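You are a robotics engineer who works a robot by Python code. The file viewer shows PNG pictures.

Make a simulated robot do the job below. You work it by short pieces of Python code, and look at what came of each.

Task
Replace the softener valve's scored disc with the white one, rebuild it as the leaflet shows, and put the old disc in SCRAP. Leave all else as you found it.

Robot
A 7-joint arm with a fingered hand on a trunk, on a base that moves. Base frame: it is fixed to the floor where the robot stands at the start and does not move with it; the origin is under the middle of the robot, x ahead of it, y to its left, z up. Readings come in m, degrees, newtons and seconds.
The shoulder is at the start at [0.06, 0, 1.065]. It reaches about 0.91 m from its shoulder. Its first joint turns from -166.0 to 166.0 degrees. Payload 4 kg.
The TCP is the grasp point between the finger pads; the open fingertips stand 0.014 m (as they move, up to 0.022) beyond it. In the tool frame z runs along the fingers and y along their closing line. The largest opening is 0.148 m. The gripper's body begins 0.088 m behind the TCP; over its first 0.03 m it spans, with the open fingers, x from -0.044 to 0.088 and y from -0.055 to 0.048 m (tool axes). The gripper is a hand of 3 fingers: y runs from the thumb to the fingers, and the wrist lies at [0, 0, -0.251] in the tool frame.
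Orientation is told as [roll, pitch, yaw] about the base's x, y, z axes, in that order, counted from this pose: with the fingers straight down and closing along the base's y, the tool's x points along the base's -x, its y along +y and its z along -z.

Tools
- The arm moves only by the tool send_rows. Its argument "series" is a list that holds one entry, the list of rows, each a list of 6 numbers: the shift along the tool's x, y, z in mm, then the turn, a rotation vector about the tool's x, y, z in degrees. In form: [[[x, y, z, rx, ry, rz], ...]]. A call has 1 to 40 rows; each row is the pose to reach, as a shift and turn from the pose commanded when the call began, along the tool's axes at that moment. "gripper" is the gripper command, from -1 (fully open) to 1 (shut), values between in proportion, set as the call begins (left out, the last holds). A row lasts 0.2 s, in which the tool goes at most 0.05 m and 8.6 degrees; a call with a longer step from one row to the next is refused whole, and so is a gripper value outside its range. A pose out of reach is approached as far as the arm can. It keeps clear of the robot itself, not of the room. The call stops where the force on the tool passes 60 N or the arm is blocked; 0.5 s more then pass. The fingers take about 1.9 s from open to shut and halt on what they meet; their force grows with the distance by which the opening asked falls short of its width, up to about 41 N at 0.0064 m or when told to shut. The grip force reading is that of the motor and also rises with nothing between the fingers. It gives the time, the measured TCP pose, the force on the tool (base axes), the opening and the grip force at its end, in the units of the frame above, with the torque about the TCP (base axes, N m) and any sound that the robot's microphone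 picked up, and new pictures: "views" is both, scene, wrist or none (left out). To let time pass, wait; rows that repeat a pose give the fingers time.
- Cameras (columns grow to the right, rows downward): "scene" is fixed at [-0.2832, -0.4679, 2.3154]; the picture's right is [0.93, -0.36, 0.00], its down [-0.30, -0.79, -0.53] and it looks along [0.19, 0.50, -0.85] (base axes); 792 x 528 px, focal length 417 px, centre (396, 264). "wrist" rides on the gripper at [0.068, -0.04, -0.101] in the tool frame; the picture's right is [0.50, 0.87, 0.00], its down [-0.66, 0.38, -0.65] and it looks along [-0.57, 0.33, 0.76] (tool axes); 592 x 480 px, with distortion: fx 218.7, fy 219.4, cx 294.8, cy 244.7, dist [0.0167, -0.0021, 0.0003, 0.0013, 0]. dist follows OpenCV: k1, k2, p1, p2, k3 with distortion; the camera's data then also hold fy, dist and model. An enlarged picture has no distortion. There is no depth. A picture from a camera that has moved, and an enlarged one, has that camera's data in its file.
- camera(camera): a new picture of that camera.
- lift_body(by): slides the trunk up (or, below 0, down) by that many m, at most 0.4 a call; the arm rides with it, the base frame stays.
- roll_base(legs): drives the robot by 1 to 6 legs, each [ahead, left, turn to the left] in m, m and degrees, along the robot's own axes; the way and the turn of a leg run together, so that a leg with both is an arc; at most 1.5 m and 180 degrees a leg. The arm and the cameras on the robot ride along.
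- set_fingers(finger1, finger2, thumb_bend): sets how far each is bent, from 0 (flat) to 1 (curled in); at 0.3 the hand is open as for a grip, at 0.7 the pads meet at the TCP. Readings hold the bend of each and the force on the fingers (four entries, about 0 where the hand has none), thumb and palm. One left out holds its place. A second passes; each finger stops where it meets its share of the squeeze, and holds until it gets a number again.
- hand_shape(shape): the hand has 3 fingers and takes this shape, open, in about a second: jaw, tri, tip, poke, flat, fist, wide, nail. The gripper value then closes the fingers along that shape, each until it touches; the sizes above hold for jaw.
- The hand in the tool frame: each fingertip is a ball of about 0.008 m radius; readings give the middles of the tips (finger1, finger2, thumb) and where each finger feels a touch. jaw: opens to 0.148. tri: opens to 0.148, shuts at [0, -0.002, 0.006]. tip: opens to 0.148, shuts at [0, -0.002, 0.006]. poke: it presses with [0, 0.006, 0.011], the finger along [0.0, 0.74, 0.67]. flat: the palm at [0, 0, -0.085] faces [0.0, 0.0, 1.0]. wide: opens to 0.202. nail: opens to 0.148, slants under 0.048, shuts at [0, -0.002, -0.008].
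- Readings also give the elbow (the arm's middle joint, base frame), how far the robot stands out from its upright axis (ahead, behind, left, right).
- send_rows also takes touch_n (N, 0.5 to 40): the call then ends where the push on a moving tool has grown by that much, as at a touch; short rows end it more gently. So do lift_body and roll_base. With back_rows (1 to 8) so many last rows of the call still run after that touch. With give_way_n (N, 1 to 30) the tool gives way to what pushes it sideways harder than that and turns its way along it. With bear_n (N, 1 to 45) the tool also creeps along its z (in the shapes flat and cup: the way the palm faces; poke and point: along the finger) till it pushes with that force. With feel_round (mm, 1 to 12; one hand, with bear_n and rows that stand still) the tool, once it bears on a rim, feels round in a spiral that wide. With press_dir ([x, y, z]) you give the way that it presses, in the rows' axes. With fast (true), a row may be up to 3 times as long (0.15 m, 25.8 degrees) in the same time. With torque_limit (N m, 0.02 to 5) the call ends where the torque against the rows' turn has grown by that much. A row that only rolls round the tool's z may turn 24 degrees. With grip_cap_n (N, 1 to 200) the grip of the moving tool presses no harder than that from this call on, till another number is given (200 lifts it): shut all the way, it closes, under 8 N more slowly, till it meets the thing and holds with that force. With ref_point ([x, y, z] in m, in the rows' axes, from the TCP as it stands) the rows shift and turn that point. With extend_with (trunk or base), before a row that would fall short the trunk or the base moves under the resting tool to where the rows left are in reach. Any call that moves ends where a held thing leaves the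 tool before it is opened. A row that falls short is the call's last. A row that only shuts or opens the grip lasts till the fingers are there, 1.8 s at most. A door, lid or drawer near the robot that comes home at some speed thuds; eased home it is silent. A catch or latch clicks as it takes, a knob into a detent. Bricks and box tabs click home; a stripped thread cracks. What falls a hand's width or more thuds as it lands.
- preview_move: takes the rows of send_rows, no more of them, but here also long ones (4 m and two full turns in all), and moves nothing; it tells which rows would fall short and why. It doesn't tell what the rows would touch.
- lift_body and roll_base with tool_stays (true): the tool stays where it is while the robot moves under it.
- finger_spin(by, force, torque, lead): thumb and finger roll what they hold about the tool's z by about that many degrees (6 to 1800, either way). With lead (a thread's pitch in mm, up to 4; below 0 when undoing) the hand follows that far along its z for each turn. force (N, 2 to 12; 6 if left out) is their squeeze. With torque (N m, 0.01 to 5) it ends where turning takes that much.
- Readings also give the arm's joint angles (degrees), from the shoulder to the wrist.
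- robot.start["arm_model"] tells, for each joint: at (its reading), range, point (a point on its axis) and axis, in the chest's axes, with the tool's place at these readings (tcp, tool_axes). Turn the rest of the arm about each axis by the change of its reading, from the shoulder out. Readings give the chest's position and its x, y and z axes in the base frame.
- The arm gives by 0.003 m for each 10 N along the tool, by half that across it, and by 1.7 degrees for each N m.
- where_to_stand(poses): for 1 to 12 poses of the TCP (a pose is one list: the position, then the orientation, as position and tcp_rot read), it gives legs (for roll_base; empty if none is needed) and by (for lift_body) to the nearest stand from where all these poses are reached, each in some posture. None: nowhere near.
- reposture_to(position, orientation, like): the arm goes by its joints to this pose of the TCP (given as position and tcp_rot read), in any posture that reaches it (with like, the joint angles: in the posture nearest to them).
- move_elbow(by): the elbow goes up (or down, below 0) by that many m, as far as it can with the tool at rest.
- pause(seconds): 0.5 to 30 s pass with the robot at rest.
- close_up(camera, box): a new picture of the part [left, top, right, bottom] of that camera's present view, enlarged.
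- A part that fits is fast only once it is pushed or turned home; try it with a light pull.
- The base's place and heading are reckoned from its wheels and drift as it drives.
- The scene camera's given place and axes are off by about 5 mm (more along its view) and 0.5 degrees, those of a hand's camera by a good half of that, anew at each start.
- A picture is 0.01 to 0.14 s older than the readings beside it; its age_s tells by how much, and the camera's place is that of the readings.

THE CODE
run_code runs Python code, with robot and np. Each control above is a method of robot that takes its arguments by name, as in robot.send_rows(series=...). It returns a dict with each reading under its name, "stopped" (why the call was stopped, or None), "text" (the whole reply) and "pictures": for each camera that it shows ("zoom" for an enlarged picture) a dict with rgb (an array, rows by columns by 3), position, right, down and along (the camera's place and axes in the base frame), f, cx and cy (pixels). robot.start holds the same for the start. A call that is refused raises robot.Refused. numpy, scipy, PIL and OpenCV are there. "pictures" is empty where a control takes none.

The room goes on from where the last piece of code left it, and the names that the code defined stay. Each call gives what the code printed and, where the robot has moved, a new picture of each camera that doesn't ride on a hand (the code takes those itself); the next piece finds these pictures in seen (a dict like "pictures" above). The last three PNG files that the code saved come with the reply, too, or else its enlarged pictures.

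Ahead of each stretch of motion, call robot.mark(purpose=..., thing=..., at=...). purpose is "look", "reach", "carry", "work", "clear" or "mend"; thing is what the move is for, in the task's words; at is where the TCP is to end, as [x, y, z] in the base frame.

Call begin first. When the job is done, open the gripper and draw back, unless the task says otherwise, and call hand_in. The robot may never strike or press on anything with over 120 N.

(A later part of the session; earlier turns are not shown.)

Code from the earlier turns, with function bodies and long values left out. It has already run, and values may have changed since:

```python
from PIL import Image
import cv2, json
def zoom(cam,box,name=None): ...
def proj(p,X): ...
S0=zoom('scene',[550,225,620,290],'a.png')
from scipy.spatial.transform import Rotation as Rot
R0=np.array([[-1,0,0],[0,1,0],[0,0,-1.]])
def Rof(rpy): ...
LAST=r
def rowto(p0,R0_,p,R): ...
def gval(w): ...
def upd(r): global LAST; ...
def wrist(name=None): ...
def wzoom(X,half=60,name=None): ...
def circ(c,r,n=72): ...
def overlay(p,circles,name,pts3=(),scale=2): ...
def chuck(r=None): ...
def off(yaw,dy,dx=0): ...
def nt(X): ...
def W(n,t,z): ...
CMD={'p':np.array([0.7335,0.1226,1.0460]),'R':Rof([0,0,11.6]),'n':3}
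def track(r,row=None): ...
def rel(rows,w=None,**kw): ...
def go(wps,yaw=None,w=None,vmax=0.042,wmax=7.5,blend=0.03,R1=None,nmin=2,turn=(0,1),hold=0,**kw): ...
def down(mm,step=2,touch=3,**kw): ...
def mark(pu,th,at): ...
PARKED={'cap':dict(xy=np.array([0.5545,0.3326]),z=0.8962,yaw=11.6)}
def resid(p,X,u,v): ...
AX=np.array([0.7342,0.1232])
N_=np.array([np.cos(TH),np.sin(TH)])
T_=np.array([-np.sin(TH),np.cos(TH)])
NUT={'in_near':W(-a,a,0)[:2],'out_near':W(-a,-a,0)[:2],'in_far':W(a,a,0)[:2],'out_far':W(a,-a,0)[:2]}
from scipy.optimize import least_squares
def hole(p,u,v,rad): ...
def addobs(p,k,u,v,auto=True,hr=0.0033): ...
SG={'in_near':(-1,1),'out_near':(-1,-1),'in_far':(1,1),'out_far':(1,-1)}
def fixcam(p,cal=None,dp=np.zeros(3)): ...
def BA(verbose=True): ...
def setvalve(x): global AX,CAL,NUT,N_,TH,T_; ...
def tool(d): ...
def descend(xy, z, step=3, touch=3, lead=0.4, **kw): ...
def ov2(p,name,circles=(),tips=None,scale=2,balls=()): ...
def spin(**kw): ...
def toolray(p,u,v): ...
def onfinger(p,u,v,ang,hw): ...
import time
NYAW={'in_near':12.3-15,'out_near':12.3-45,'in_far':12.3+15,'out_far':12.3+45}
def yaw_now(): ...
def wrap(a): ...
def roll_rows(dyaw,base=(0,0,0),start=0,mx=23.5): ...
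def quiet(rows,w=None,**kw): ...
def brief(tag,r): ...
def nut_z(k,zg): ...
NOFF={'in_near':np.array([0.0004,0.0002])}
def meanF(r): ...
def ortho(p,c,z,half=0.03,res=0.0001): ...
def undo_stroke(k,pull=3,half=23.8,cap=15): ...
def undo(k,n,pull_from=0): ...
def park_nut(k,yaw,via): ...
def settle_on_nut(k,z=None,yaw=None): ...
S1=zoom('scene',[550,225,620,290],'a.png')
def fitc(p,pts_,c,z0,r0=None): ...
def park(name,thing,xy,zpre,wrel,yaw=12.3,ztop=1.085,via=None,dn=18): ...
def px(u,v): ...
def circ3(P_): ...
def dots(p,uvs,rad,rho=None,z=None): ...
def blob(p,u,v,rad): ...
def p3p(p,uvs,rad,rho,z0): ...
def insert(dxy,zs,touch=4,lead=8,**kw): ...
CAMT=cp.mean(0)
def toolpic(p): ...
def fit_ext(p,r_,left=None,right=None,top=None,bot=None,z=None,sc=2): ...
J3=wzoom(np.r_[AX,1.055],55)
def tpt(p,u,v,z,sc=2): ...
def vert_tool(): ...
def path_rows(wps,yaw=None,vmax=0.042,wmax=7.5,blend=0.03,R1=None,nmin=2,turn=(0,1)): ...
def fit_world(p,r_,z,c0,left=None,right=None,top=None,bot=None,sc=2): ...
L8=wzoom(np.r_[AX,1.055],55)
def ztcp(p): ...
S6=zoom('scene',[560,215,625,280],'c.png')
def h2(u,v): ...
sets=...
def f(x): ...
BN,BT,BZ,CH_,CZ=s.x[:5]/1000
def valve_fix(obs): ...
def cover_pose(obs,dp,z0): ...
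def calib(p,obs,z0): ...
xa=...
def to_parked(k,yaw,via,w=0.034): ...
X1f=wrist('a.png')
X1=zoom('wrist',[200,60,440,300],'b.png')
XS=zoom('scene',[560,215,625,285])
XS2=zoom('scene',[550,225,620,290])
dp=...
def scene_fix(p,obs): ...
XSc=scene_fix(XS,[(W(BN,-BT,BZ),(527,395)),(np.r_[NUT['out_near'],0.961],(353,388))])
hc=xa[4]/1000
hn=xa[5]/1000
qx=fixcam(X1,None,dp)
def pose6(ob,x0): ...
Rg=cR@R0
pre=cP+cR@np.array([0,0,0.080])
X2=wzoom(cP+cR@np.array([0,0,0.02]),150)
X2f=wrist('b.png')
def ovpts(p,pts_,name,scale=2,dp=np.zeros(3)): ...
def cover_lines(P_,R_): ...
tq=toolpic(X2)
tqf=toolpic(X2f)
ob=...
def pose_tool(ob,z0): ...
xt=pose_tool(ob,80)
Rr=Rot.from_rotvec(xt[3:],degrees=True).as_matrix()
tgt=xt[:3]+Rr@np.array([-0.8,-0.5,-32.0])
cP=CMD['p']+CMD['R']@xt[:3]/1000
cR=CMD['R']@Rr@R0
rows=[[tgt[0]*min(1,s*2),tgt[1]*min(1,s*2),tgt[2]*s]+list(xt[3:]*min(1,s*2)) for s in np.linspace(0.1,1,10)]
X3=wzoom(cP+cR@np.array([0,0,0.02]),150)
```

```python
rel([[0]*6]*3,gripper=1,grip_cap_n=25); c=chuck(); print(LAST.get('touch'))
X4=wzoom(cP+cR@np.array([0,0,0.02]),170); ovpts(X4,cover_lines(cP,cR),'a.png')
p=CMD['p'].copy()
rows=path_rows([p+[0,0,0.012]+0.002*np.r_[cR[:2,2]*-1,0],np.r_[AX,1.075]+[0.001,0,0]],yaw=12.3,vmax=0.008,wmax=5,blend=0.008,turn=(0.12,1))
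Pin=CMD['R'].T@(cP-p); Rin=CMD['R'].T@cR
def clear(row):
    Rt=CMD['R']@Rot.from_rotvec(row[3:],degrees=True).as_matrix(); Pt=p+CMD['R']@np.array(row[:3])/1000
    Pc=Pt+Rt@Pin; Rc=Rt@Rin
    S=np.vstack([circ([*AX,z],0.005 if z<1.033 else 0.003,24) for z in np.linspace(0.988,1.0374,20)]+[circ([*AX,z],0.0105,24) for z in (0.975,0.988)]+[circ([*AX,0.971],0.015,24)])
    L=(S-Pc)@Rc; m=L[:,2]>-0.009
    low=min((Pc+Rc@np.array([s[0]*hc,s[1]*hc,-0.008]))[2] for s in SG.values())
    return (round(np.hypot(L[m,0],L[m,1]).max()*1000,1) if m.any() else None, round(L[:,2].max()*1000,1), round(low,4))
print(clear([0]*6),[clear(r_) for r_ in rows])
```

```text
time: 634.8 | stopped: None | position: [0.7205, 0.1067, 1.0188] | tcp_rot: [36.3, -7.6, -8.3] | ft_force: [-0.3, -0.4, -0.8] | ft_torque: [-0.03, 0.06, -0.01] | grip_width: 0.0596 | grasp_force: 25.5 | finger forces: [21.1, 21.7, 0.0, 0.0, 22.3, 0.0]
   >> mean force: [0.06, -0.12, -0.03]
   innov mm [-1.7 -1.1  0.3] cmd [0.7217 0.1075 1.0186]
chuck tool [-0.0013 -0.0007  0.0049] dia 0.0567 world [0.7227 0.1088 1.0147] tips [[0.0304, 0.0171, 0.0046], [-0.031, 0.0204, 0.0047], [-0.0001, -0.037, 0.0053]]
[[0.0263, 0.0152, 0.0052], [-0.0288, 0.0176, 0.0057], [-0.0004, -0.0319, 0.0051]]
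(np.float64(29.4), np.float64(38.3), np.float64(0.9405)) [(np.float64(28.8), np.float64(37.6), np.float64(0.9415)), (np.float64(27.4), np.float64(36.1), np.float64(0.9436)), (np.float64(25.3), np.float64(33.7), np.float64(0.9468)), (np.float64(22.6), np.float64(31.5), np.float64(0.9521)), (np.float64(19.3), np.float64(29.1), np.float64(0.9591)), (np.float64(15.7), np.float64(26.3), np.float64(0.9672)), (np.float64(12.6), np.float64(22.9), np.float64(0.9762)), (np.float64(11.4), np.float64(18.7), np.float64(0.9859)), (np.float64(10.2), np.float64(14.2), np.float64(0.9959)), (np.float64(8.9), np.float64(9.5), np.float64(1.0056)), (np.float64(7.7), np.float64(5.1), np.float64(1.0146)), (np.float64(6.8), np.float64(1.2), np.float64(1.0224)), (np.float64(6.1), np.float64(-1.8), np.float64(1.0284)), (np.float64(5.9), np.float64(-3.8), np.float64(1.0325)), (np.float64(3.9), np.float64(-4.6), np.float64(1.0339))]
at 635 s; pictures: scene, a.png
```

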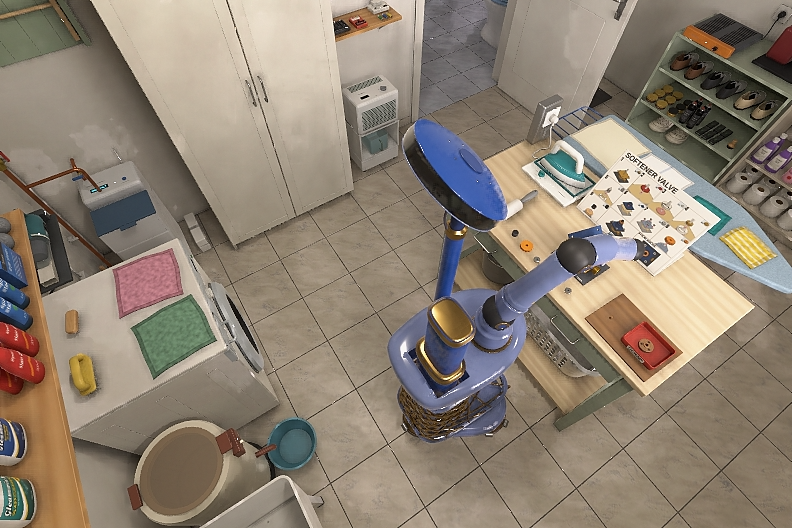

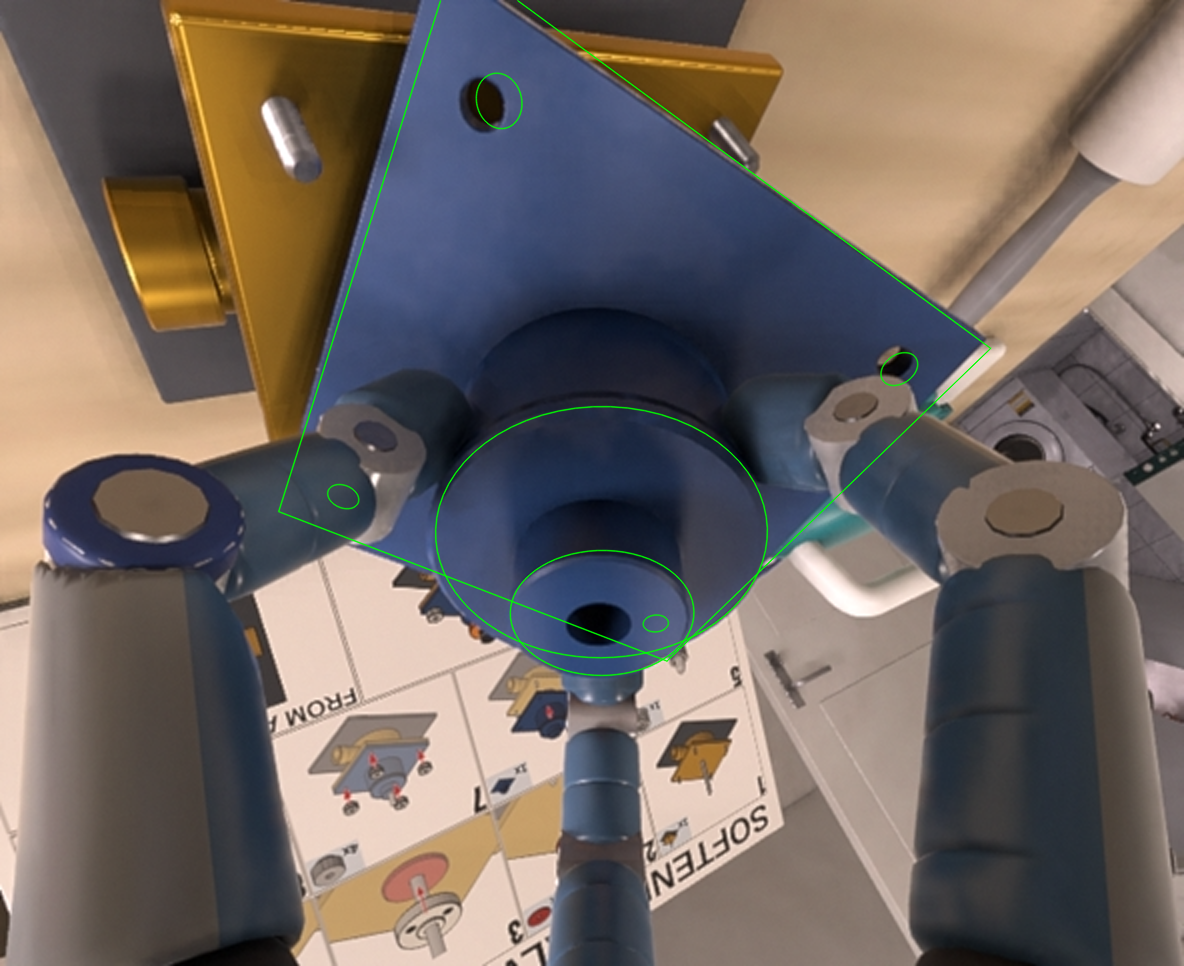

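```python
mark('mend','blue cover',np.r_[AX,1.095])
rows=path_rows([p+[0,0,0.012]+0.002*np.r_[cR[:2,2]*-1,0],np.r_[AX,1.075],np.r_[AX,1.095]],yaw=12.3,vmax=0.009,wmax=5,blend=0.008,turn=(0.09,0.8))
print(max(clear(r_)[0] or 0 for r_ in rows),len(rows))
r=rel(rows+[rows[-1]],touch_n=10)
M2f=wrist()
Z1=zoom('wrist',[215,5,305,95]); Z2=zoom('wrist',[365,105,455,195]); Z3=zoom('wrist',[255,215,345,305])
for z_ in (Z1,Z2,Z3): z_['tcp']=M2f['tcp']
Image.fromarray(np.hstack([Z1['rgb'],Z2['rgb'],Z3['rgb']])).save('a.png')
S9=zoom('scene',[560,215,625,280]); Image.fromarray(np.hstack([S6['rgb'],S9['rgb']])).save('b.png')
```

```text
28.8 18
time: 639.2 | stopped: None | position: [0.7345, 0.1256, 1.095] | tcp_rot: [-0.1, -0.2, 12.1] | ft_force: [0.2, 0.8, -2.1] | ft_torque: [-0.02, 0.01, -0.03] | grip_width: 0.0589 | grasp_force: 25.3 | finger forces: [20.0, 24.1, 0.0, 0.0, 22.0, 0.0]
   innov mm [ 0.4  1.9 -0. ] cmd [0.7342 0.1242 1.095 ]
at 639 s; pictures: scene, a.png, b.png
```

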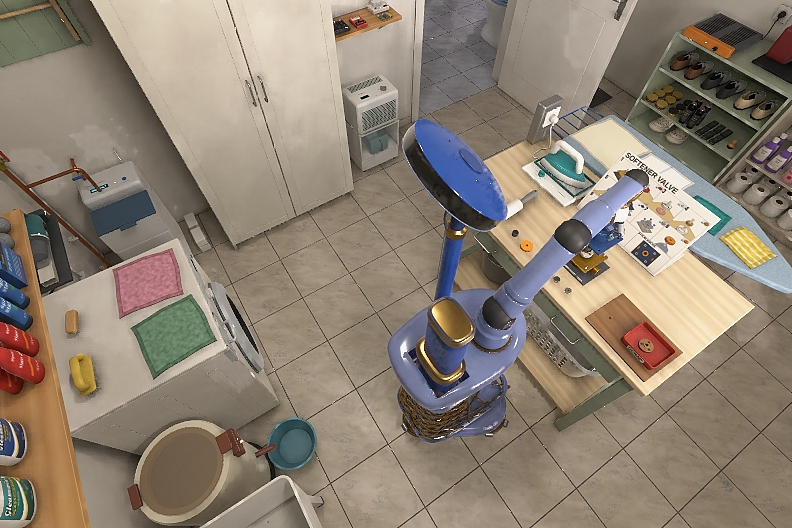

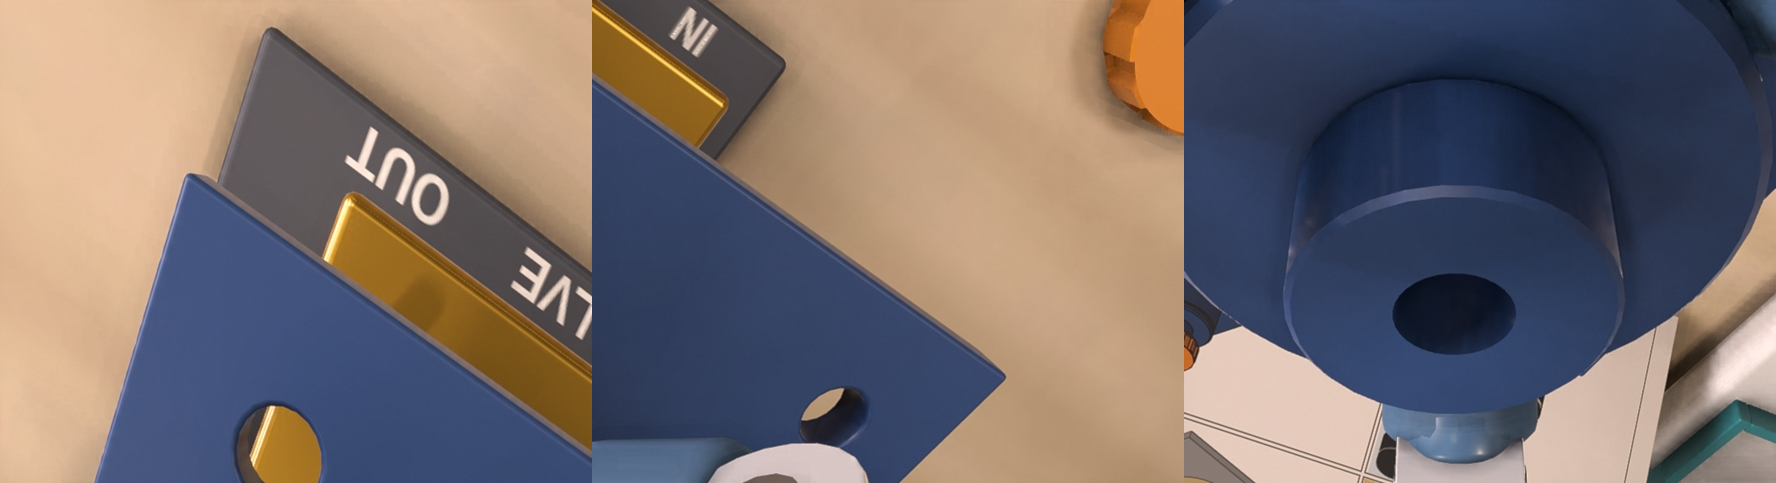

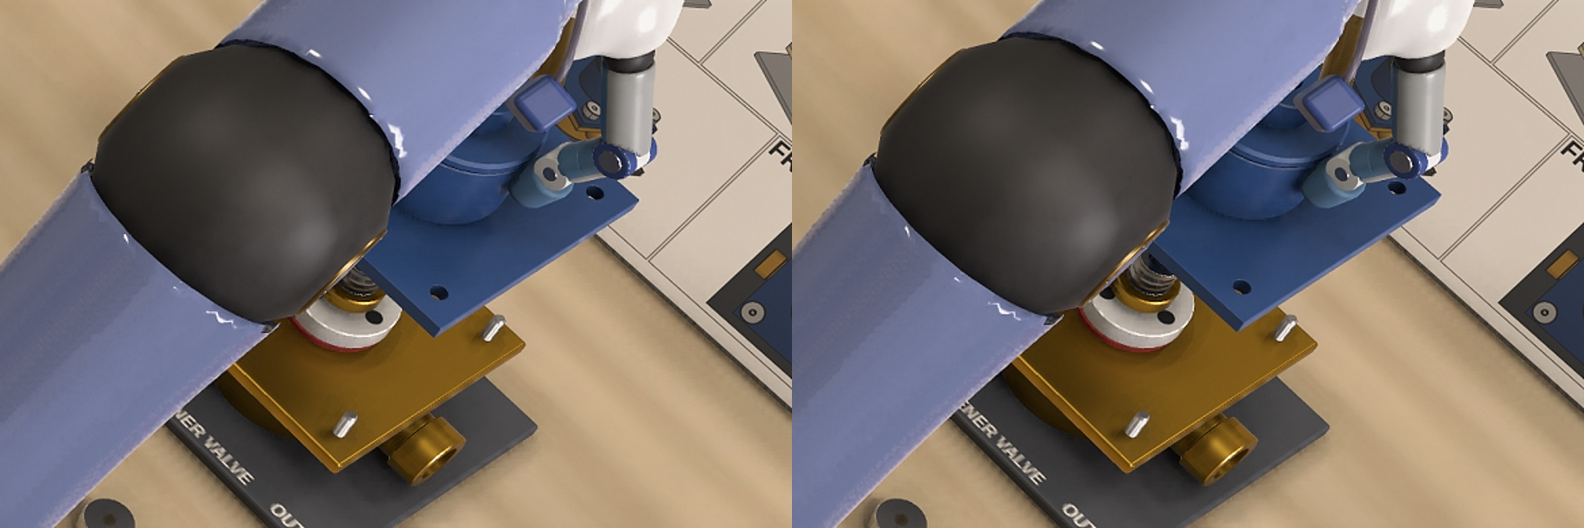

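```python
dp=valve_fix([(Z1,W(-BN,-BT,BZ),(270,27)),(Z2,W(-BN,BT,BZ),(195,65))])
cobs=[(Z1,(-.05,-.05,0),(279,456)),(Z1,(-hc,-hc,0),(189,173)),(Z2,(-.05,.05,0),(242,418)),(Z2,(-hc,hc,0),(415,377)),(Z3,(0,0,hn),(270,313))]
cx_=cover_pose(cobs,dp,1.065); chuck()
```

```text
cam fix mm [ 0.813   0.1454 -0.2447] [ 0.2  0.1 -0.4  0.1  1.   0.2 -0.3]
cover [ 737.6152  124.052  1063.9184    0.0727   -0.7221   -0.2459] res [ 0.1  0.3 -0.2 -0.2  0.   0.2  0.1 -0.   0.  -0.2 -0.5 -0.2] off mm [3.5064 0.399 ]
chuck tool [-0.0026 -0.0004  0.0055] dia 0.0573 world [0.7371 0.1257 1.0895] tips [[0.0293, 0.0176, 0.0046], [-0.0334, 0.0194, 0.0065], [-0.0001, -0.037, 0.0053]]
at 639 s; pictures: none, as the robot has not moved
```

```python
mark('carry','blue cover',np.r_[AX,0.983])
p=CMD['p'].copy()
R1=Rot.from_rotvec([0.6,0.2,0],degrees=True).as_matrix()@CMD['R']
go([p+[-0.0032,-0.0011,-0.012],p+[-0.0032,-0.0011,-0.05]],R1=R1,vmax=0.016,blend=0.005)
r=insert([0,0],[4,8,12,16,20,25,30,35,40,44,47,50,53,56,59,61.5,63.5,65.5,67.5,69.5,71.5],touch=7)
M4=wzoom(np.r_[AX,0.965],170,'a.png')
S8=zoom('scene',[572,236,612,282],'c.png')
```

```text
time: 640.5 | stopped: None | position: [0.7326, 0.1245, 1.0447] | tcp_rot: [0.6, 0.0, 12.0] | ft_force: [1.4, 0.4, -1.5] | ft_torque: [-0.01, 0.0, -0.01] | grip_width: 0.0589 | grasp_force: 25.4 | finger forces: [20.5, 23.6, 0.0, 0.1, 22.0, 0.0]
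   innov mm [ 1.6  1.4 -0.3] cmd [0.7315 0.1235 1.0449]
time: 644.9 | stopped: stopped in row 19: the force on the tool changed by as much as was asked; the commanded pose now lies on the row's line, as far along as the tool got | position: [0.7323, 0.1234, 0.9832] | tcp_rot: [0.5, -0.1, 11.9] | ft_force: [-1.0, 1.4, -0.7] | ft_torque: [0.05, -0.09, -0.11] | grip_width: 0.059 | grasp_force: 25.5 | finger forces: [21.1, 24.4, 0.1, 0.0, 22.6, 0.0]
   >> stopped in row 19: the force on the tool changed by as much as was asked; the commanded pose now lies on the row's line, as far along as the tool got
at 645 s; pictures: scene, a.png, c.png
```

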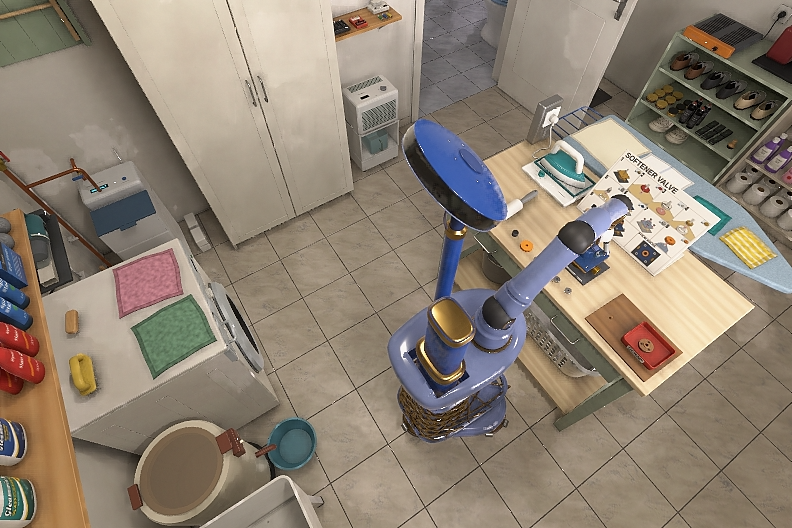

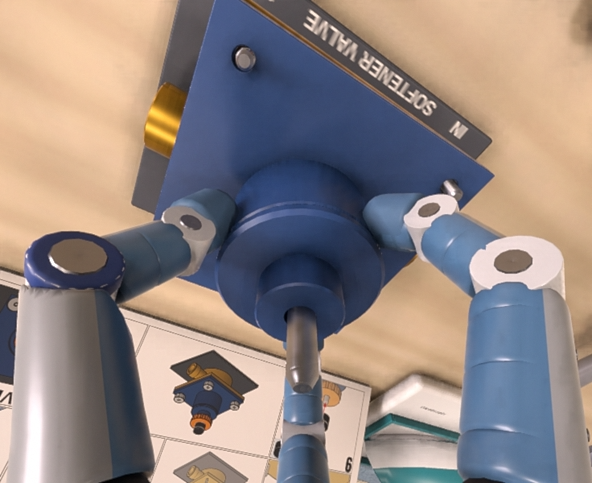

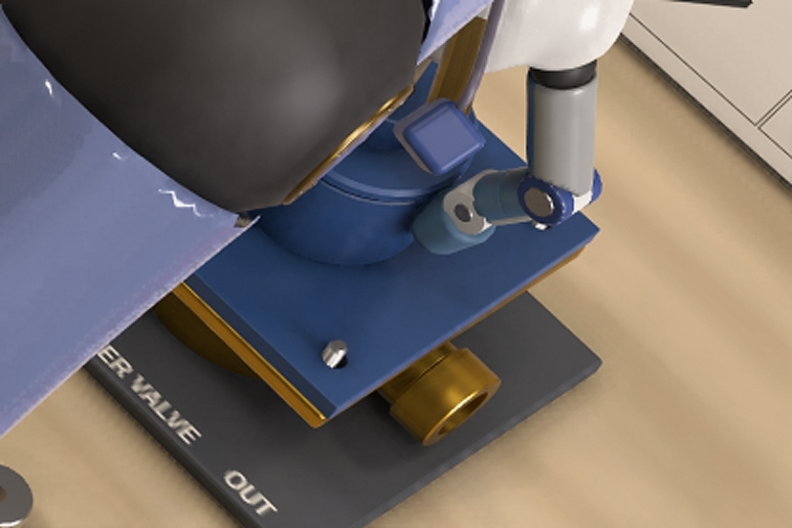

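```python
mark('clear','blue cover',np.r_[AX,1.075])
rel([[0]*6],w=0.078)
k='out_near'; xy=PARKED[k]['xy']; p=CMD['p'].copy()
go([[p[0],p[1],1.08],W(-0.075,-0.04,1.08)],yaw=4,blend=0.025,vmax=0.04,turn=(0.5,1))
mark('reach','cover nut',np.r_[xy,0.898])
go([np.r_[xy,1.06],np.r_[xy,0.922]],yaw=NYAW[k]+23.8,w=0.034,blend=0.03,vmax=0.036,turn=(0,0.6))
O1=wzoom(np.r_[xy,0.895],50); ov2(O1,'a.png',[(*xy,0.898,0.012)])
S1b=zoom('scene',[550,225,620,290]); Image.fromarray(np.hstack([S1['rgb'],S1b['rgb']])).save('b.png')
```

```text
time: 646.1 | stopped: None | position: [0.7324, 0.1235, 0.9829] | tcp_rot: [0.5, 0.2, 12.1] | ft_force: [0.2, -0.1, 0.8] | ft_torque: [0.04, 0.03, 0.02] | grip_width: 0.0779 | grasp_force: 0.2 | finger forces: [0.0, 0.1, 0.1, 0.1, 0.1, 0.0]
   >> mean force: [-0.36, -0.04, 0.25]
   innov mm [ 0.1  0.1 -0.3] cmd [0.7324 0.1235 0.983 ]
time: 648.1 | stopped: None | position: [0.6683, 0.0675, 1.0794] | tcp_rot: [0.1, 0.0, 4.6] | ft_force: [-0.2, 0.6, -0.4] | ft_torque: [-0.02, 0.0, 0.01] | grip_width: 0.0784 | grasp_force: 0.0 | finger forces: [0.0, 0.0, 0.0, 0.0, 0.0, 0.0]
   innov mm [-1.1 -1.1 -0.6] cmd [0.669  0.0682 1.0798]
time: 650.3 | stopped: None | position: [0.6109, 0.0206, 0.9218] | tcp_rot: [0.1, -0.1, -8.7] | ft_force: [0.1, 1.0, -0.6] | ft_torque: [-0.02, 0.0, 0.0] | grip_width: 0.035 | grasp_force: 0.1 | finger forces: [0.0, 0.0, 0.0, 0.0, 0.1, 0.0]
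   innov mm [ 0.6 -0.6 -0.2] cmd [0.6105 0.021  0.9219]
at 650 s; pictures: scene, a.png, b.png
```

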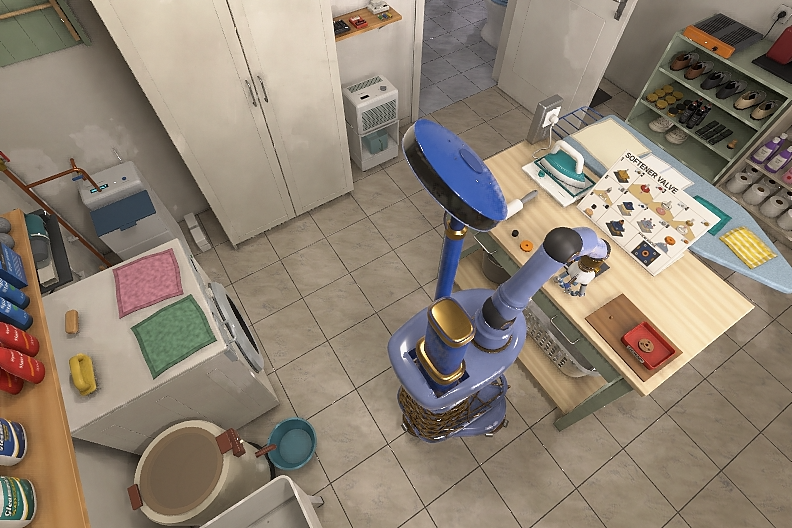

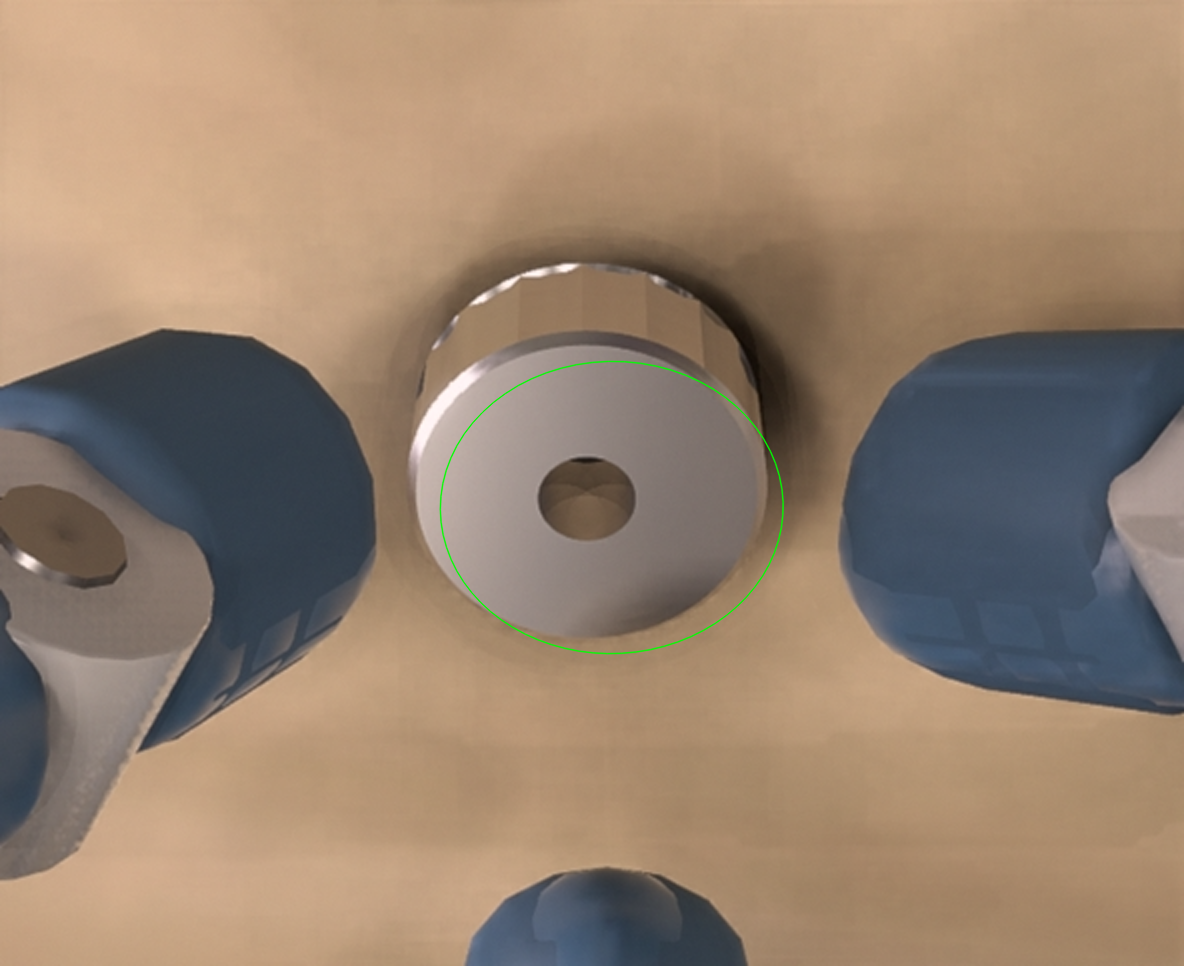

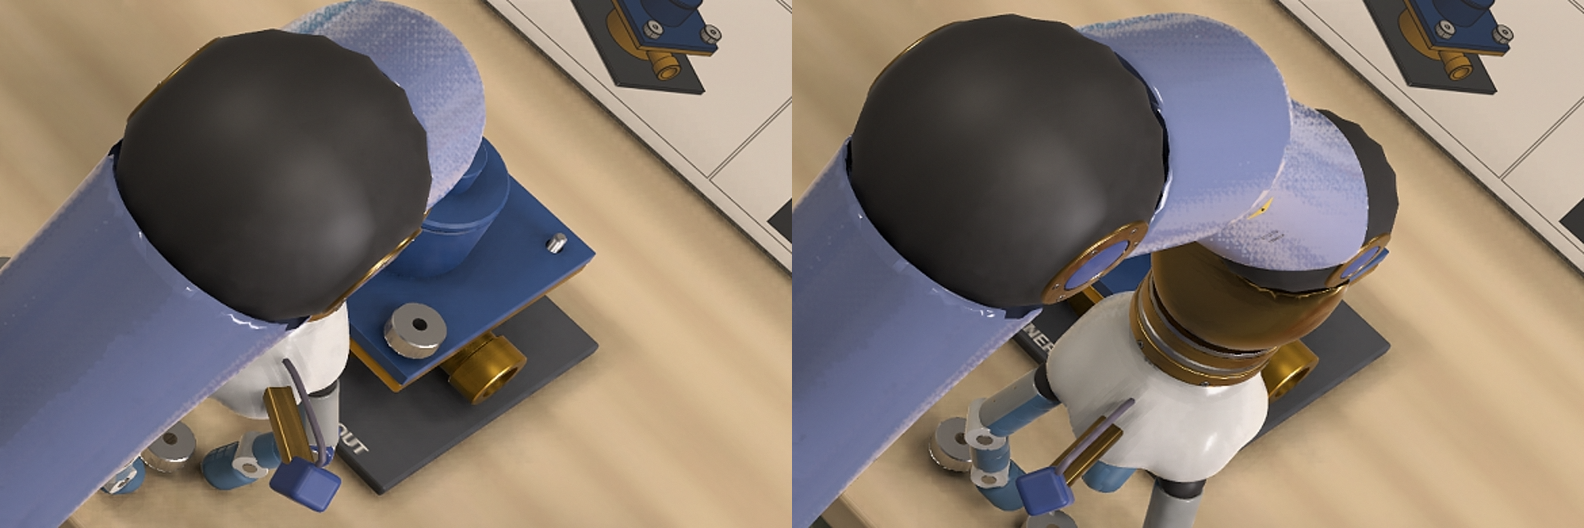

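```python
def pick_nut(P_,u,v,sc=2):
    zt=ztcp(P_); nv=tpt(P_,u,v,zt-0.898,sc); print('nut in tool',nv*1000)
    dx,dy=(nv[:2]*1000-[0.6,0.6]); dz=(zt-0.8975)*1000
    rel([[dx*s,dy*s,dz*f_,0,0,0] for s,f_ in ((0.5,0.15),(1,0.45),(1,0.75),(1,0.93),(1,1))],w=0.030)
    rel([[0]*6]*3,gripper=1,grip_cap_n=15); chuck(); print(LAST.get('touch'))
def over_stud(k,via):
    mark('carry','cover nut',np.r_[NUT[k],0.970]); p=CMD['p'].copy()
    go([[p[0],p[1],via[0][2]]]+via+[np.r_[NUT[k],0.998]],yaw=NYAW[k]+23.8,blend=0.02,vmax=0.034,wmax=8.4,turn=(0.2,0.85),hold=1)
    chuck(); P_=wzoom(np.r_[NUT[k],0.98],45); ov2(P_,'a.png',[(*NUT[k],0.961,0.002),(*NUT[k],0.9517,0.004)]); return P_
for r_ in (0.012,0.0125): fit_ext(O1,r_,408,768,329,638)
pick_nut(O1,587,498)
O2=over_stud(k,[W(-0.11,-0.065,1.015),np.r_[NUT[k],1.015]])
```

```text
tool mm [ 3.9 -3.7 19.4] res [ 0.2 -0.2 -0.3  0.3  0.   0. ]
tool mm [ 1.2 -2.2 24.5] res [ 0.2 -0.2 -0.3  0.3  0.   0. ]
nut in tool [ 1.0201 -2.1671 23.9396]
time: 651.9 | stopped: None | position: [0.6091, 0.0182, 0.8981] | tcp_rot: [0.1, -0.2, -8.7] | ft_force: [-0.2, -0.2, 0.0] | ft_torque: [-0.01, -0.01, 0.0] | grip_width: 0.0291 | grasp_force: 0.1 | finger forces: [0.1, 0.1, 0.0, 0.0, 0.1, 0.0]
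   innov mm [-0.6 -0.2  0.6] cmd [0.6095 0.0183 0.8977]
time: 653.3 | stopped: None | position: [0.6091, 0.0182, 0.8979] | tcp_rot: [0.1, -0.2, -8.7] | ft_force: [-0.9, 0.6, 0.8] | ft_torque: [-0.03, 0.02, 0.0] | grip_width: 0.0204 | grasp_force: 14.8 | finger forces: [13.6, 14.5, 0.0, 0.2, 11.7, 0.1]
   >> mean force: [0.19, 0.0, 0.1]
   innov mm [-0.4 -0.1  0.2] cmd [0.6094 0.0183 0.8977]
chuck tool [-0.0001  0.      0.0055] dia 0.0183 world [0.6093 0.0182 0.8924] tips [[0.0151, 0.0079, 0.006], [-0.0158, 0.007, 0.0057], [0.0001, -0.0171, 0.0047]]
[[0.0094, 0.0067, 0.0056], [-0.0114, 0.0065, 0.006], [0.0007, -0.0122, 0.0049]]
time: 655.8 | stopped: None | position: [0.6948, 0.0642, 0.9972] | tcp_rot: [-0.1, 0.0, -8.7] | ft_force: [0.1, 0.3, -0.6] | ft_torque: [0.01, -0.04, -0.01] | grip_width: 0.0202 | grasp_force: 15.0 | finger forces: [14.7, 15.1, 0.0, 0.0, 11.5, 0.0]
   innov mm [-1.1  0.1 -0.8] cmd [0.6956 0.0642 0.9978]
chuck tool [0.0001 0.0004 0.0055] dia 0.0175 world [0.6947 0.0646 0.9917] tips [[0.0151, 0.0079, 0.006], [-0.0147, 0.0082, 0.0061], [-0.0002, -0.0164, 0.0044]]
at 656 s; pictures: scene, a.png
```

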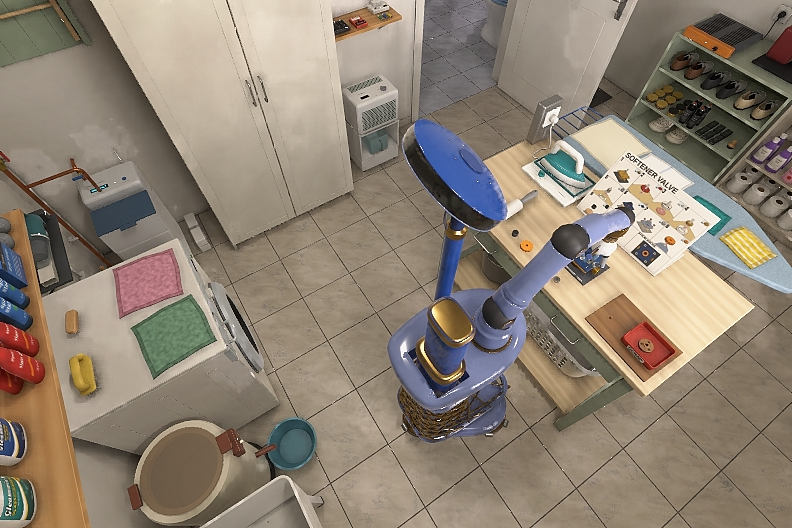

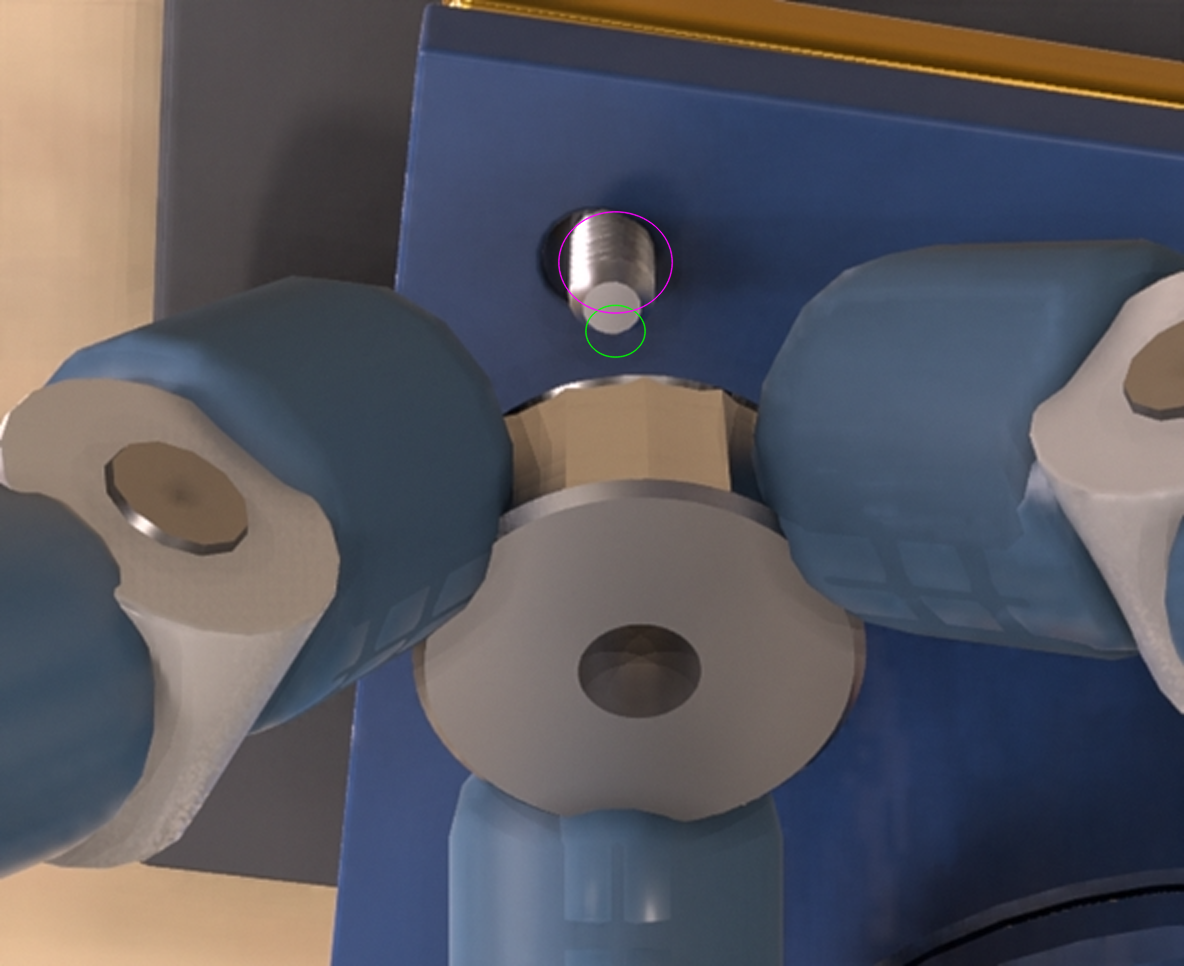

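```python
sets2=sets+[(J3,[('p',np.r_[AX,1.0374],h2(613,402)),('p',np.r_[NUT['out_far'],0.961],h2(57,210))]),(L8,[('p',np.r_[AX,1.0374],h2(627,383)),('p',np.r_[NUT['out_far'],0.961],h2(68,193))])]
def f(x):
    res=[]
    for i,(p,ob) in enumerate(sets2):
        q=fixcam(p,None,x[6+3*i:9+3*i]/1000)
        for t,a_,uv in ob:
            X=W(a_[0]*x[0]/1000,a_[1]*x[1]/1000,x[2]/1000) if t=='b' else (W(a_[0]*x[3]/1000,a_[1]*x[3]/1000,x[4]/1000) if t=='c' else (np.r_[a_[:2],x[5]/1000] if abs(a_[2]-0.961)<1e-5 else a_))
            res+=list((proj(q,X)[0]-uv)*((X-q['position'])@q['along'])/p['f']*1000/0.3)
    return np.r_[res,x[6:]/0.9]
s=least_squares(f,np.r_[75,87,891,65,953,961,np.zeros(3*len(sets2))],loss='soft_l1'); print(s.x[:6],'rms',np.sqrt(np.mean(s.fun**2))); STUDZ=s.x[5]/1000
def nut_offset(P_,ext,tip):
    nv=fit_ext(P_,0.0125,*ext); zt=ztcp(P_); st=tpt(P_,*tip,zt-STUDZ); print('zt',zt,'stud',st*1000)
    vt=vert_tool(); nb=nv+[0,0,0.0145]; d=st-vt*(st[2]-nb[2])/vt[2]-nb; dw=CMD['R']@d; print('shift world',dw*1000,'gap',(st[2]-nb[2])*1000); return dw,(st[2]-nb[2])*1000
dw,gap=nut_offset(O2,(414,866,479,None),(612,308))
```

```text
[ 74.3013  89.3749 890.4245  63.6189 950.1751 957.9892] rms 0.7234687513637272
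tool mm [-0.5  0.8 -0.9] res [0. 0. 0. 0. 0.]
zt 0.9973796300689172 stud [-1.9997 -0.0895 39.3905]
shift world [ 1.3883 -1.1342  0.0005] gap 25.807453079739467
at 656 s; pictures: none, as the robot has not moved
```

```python
def onto_stud(k,dw):
    z0=ztcp({'position':np.r_[0,0,LAST['position'][2]-CAMT[2]]})
    r=insert(dw[:2],[4,9,14,18,21,23,25,26.5,28,29.5,31,32.5,34,35.5],touch=3,lead=12)
    print('went down',round((z0-LAST['position'][2])*1000,1)); 
    P_=wzoom(np.r_[NUT[k],0.962],62,'a.png'); return P_
O3=onto_stud(k,dw); chuck()
```

```text
time: 658.5 | stopped: stopped in row 11: the force on the tool changed by as much as was asked; the commanded pose now lies on the row's line, as far along as the tool got | position: [0.6974, 0.0622, 0.9678] | tcp_rot: [0.0, 0.1, -8.7] | ft_force: [-3.6, 1.9, -1.3] | ft_torque: [0.04, -0.02, 0.03] | grip_width: 0.0202 | grasp_force: 15.2 | finger forces: [16.5, 15.2, 0.0, 0.0, 10.2, 0.0]
   >> stopped in row 11: the force on the tool changed by as much as was asked; the commanded pose now lies on the row's line, as far along as the tool got
went down 29.6
chuck tool [0.0004 0.0023 0.0057] dia 0.0171 world [0.6973 0.0646 0.9621] tips [[0.0157, 0.0087, 0.0072], [-0.0148, 0.0087, 0.0055], [0.0002, -0.0142, 0.0043]]
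at 658 s; pictures: scene, a.png
```

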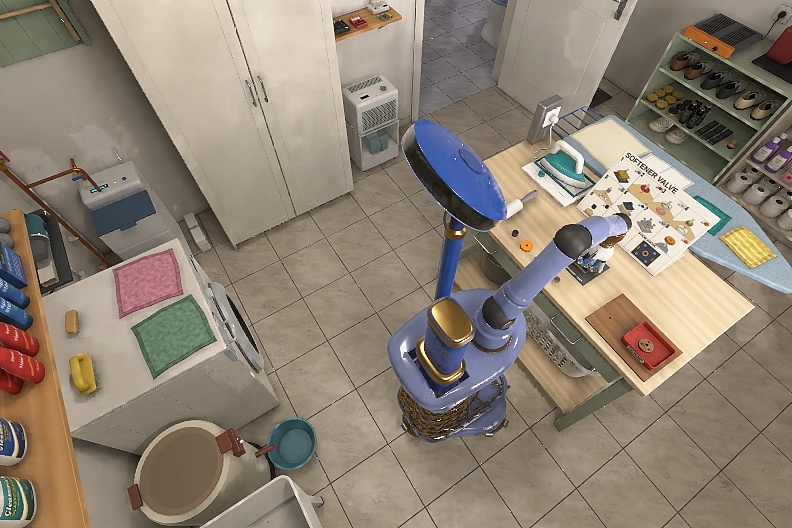

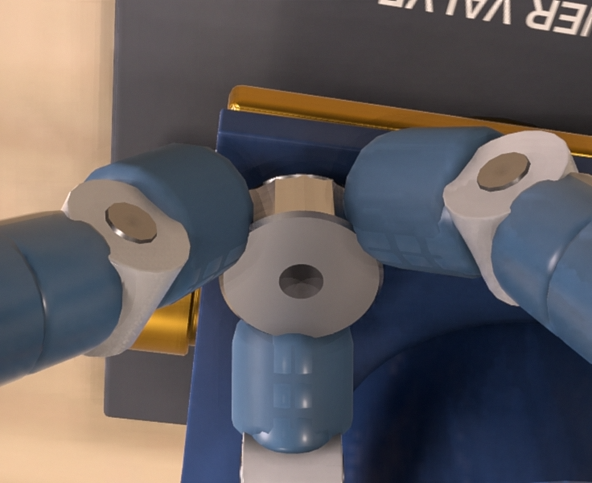

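```python
ZN=0.9686; TIGHT={}
def do_stroke(k,press=0,pull=0,half=23.8,cap=15,tl=0.25,slow=False,first=False,shift=(0,0)):
    if not first:
        zt=max(0.9655,ZN-0.001*TIGHT.get(k,0)/360)
        d=np.r_[NUT[k]+NOFF.get(k,0)-CMD['p'][:2],zt-CMD['p'][2]]
        if np.linalg.norm(d[:2])<0.0006: d[:2]=0
        if np.linalg.norm(d)<0.0008: d=d*0
        sh=list(tool(d)); dy=wrap(NYAW[k]+half-yaw_now())
        r=quiet([[0]*6]+([sh+[0,0,0]] if np.any(d) else [])+roll_rows(np.clip(dy,-47.9,47.9),sh,mx=23.99),w=0.030)
        if r['stopped'] or np.linalg.norm(r['ft_force'])>4: brief('back!',r); return None
    b=list(tool([shift[0],shift[1],-press/1000]))
    rows=([] if first else [[0]*6])+([b+[0,0,0]] if np.any(b) else [])+roll_rows(-2*half,b,mx=8.0 if slow else 23.99)
    if pull: rows+=[[b[0],b[1],-pull,0,0,2*half]]*2
    y0=yaw_now()
    r=quiet(rows,gripper=1,grip_cap_n=cap,torque_limit=tl); TIGHT[k]=TIGHT.get(k,0)+wrap(y0-r['tcp_rot'][2])
    brief(f'{TIGHT[k]:.0f}',r)
    return r
TIGHT[k]=0
mark('work','cover nut',np.r_[NUT[k],0.9655])
do_stroke(k,press=1.2,first=True,shift=(-0.001,0.0007))
do_stroke(k,press=1.2)
do_stroke(k,press=1.2,pull=2.5)
O4=wzoom(np.r_[NUT[k],0.962],62,'a.png')
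```

```text
48 t659.5 p[0.6949, 0.0627, 0.9686] yaw-56.5 F[-4.8, 1.6, -0.5] Tz0.02 w0.0202 g15.1 []
96 t664.5 p[0.6961, 0.0665, 0.9678] yaw-57.0 F[0.1, 3.2, 0.0] Tz0.05 w0.02 g15.0 []
144 t668.6 p[0.6974, 0.0644, 0.9688] yaw-57.0 F[1.3, 1.9, -6.4] Tz0.04 w0.0217 g15.4 []
at 669 s; pictures: scene, a.png
```

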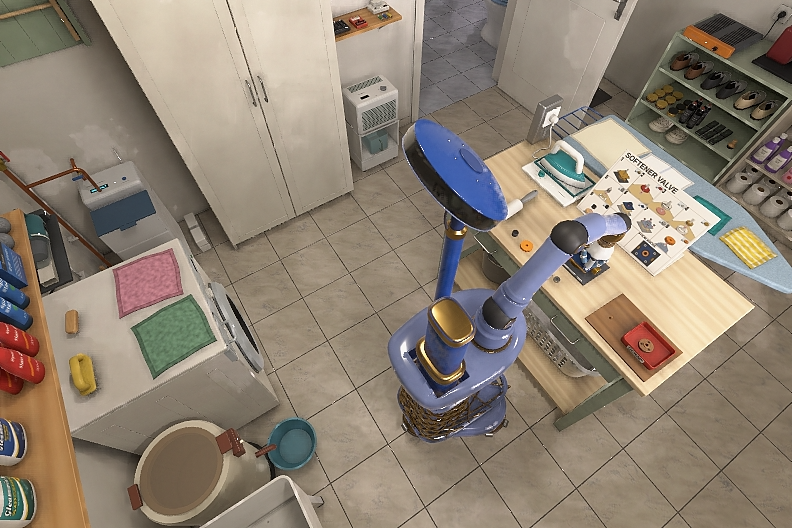

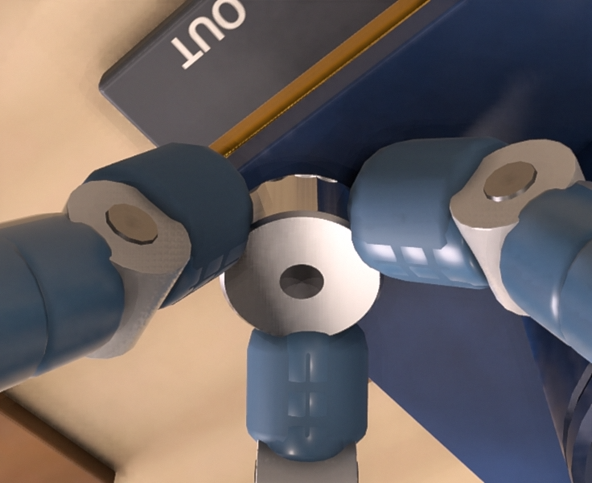

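```python
def run_down(k,n,slow_from=1000,**kw):
    for i in range(n):
        r=do_stroke(k,slow=TIGHT[k]>=slow_from,**kw)
        if r is None: return 'problem'
        if r['stopped']: return 'torque stop'
        if r['ft_torque'][2]>0.15: return 'high torque'
    return 'running'
t0=time.time(); print(run_down(k,14),time.time()-t0)
O5=wzoom(np.r_[NUT[k],0.962],62)
Image.fromarray(np.hstack([ortho(p,NUT[k],0.9545) for p in (O4,O5)])).save('a.png')
```

```text
192 t672.6 p[0.6986, 0.0641, 0.9687] yaw-56.9 F[-0.1, -0.5, 0.1] Tz0.06 w0.021 g10.6 []
240 t675.9 p[0.6964, 0.0641, 0.9666] yaw-56.9 F[-1.3, 2.8, 0.2] Tz0.0 w0.0215 g15.0 []
288 t678.9 p[0.6962, 0.0648, 0.9672] yaw-56.8 F[0.7, 1.9, 0.0] Tz0.05 w0.0196 g12.0 []
336 t682.1 p[0.6964, 0.0647, 0.9676] yaw-57.0 F[1.3, 2.2, -0.3] Tz0.01 w0.0209 g14.7 []
384 t685.5 p[0.6961, 0.0642, 0.9662] yaw-56.8 F[2.3, -1.3, 0.2] Tz0.06 w0.0221 g15.0 []
432 t688.5 p[0.6946, 0.0624, 0.9673] yaw-57.1 F[-0.4, -1.0, 0.3] Tz0.03 w0.02 g10.4 []
480 t692.8 p[0.6939, 0.0654, 0.9662] yaw-56.4 F[0.2, 0.2, 0.0] Tz0.05 w0.0194 g10.9 []
527 t696.6 p[0.6967, 0.0656, 0.9657] yaw-56.6 F[1.0, 2.9, 0.6] Tz0.0 w0.0214 g15.4 []
576 t700.0 p[0.6966, 0.0643, 0.9671] yaw-57.0 F[0.4, 2.1, -0.8] Tz0.02 w0.0234 g14.6 []
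623 t703.5 p[0.6972, 0.0642, 0.9679] yaw-56.5 F[-0.8, 0.2, -1.4] Tz0.01 w0.0211 g10.5 []
671 t708.3 p[0.6954, 0.0652, 0.9663] yaw-56.5 F[1.2, 4.6, -2.3] Tz0.03 w0.0202 g14.9 []
719 t713.3 p[0.6955, 0.0633, 0.9661] yaw-56.8 F[1.1, 1.4, -0.3] Tz0.06 w0.0212 g15.0 []
766 t717.4 p[0.6937, 0.0632, 0.9665] yaw-56.1 F[-2.9, 2.6, -0.4] Tz0.02 w0.0194 g12.6 []
814 t722.3 p[0.6965, 0.0626, 0.9664] yaw-56.4 F[-1.2, -0.6, -3.2] Tz0.04 w0.0219 g11.4 []
running 165.51836585998535
at 722 s; pictures: scene, a.png
```

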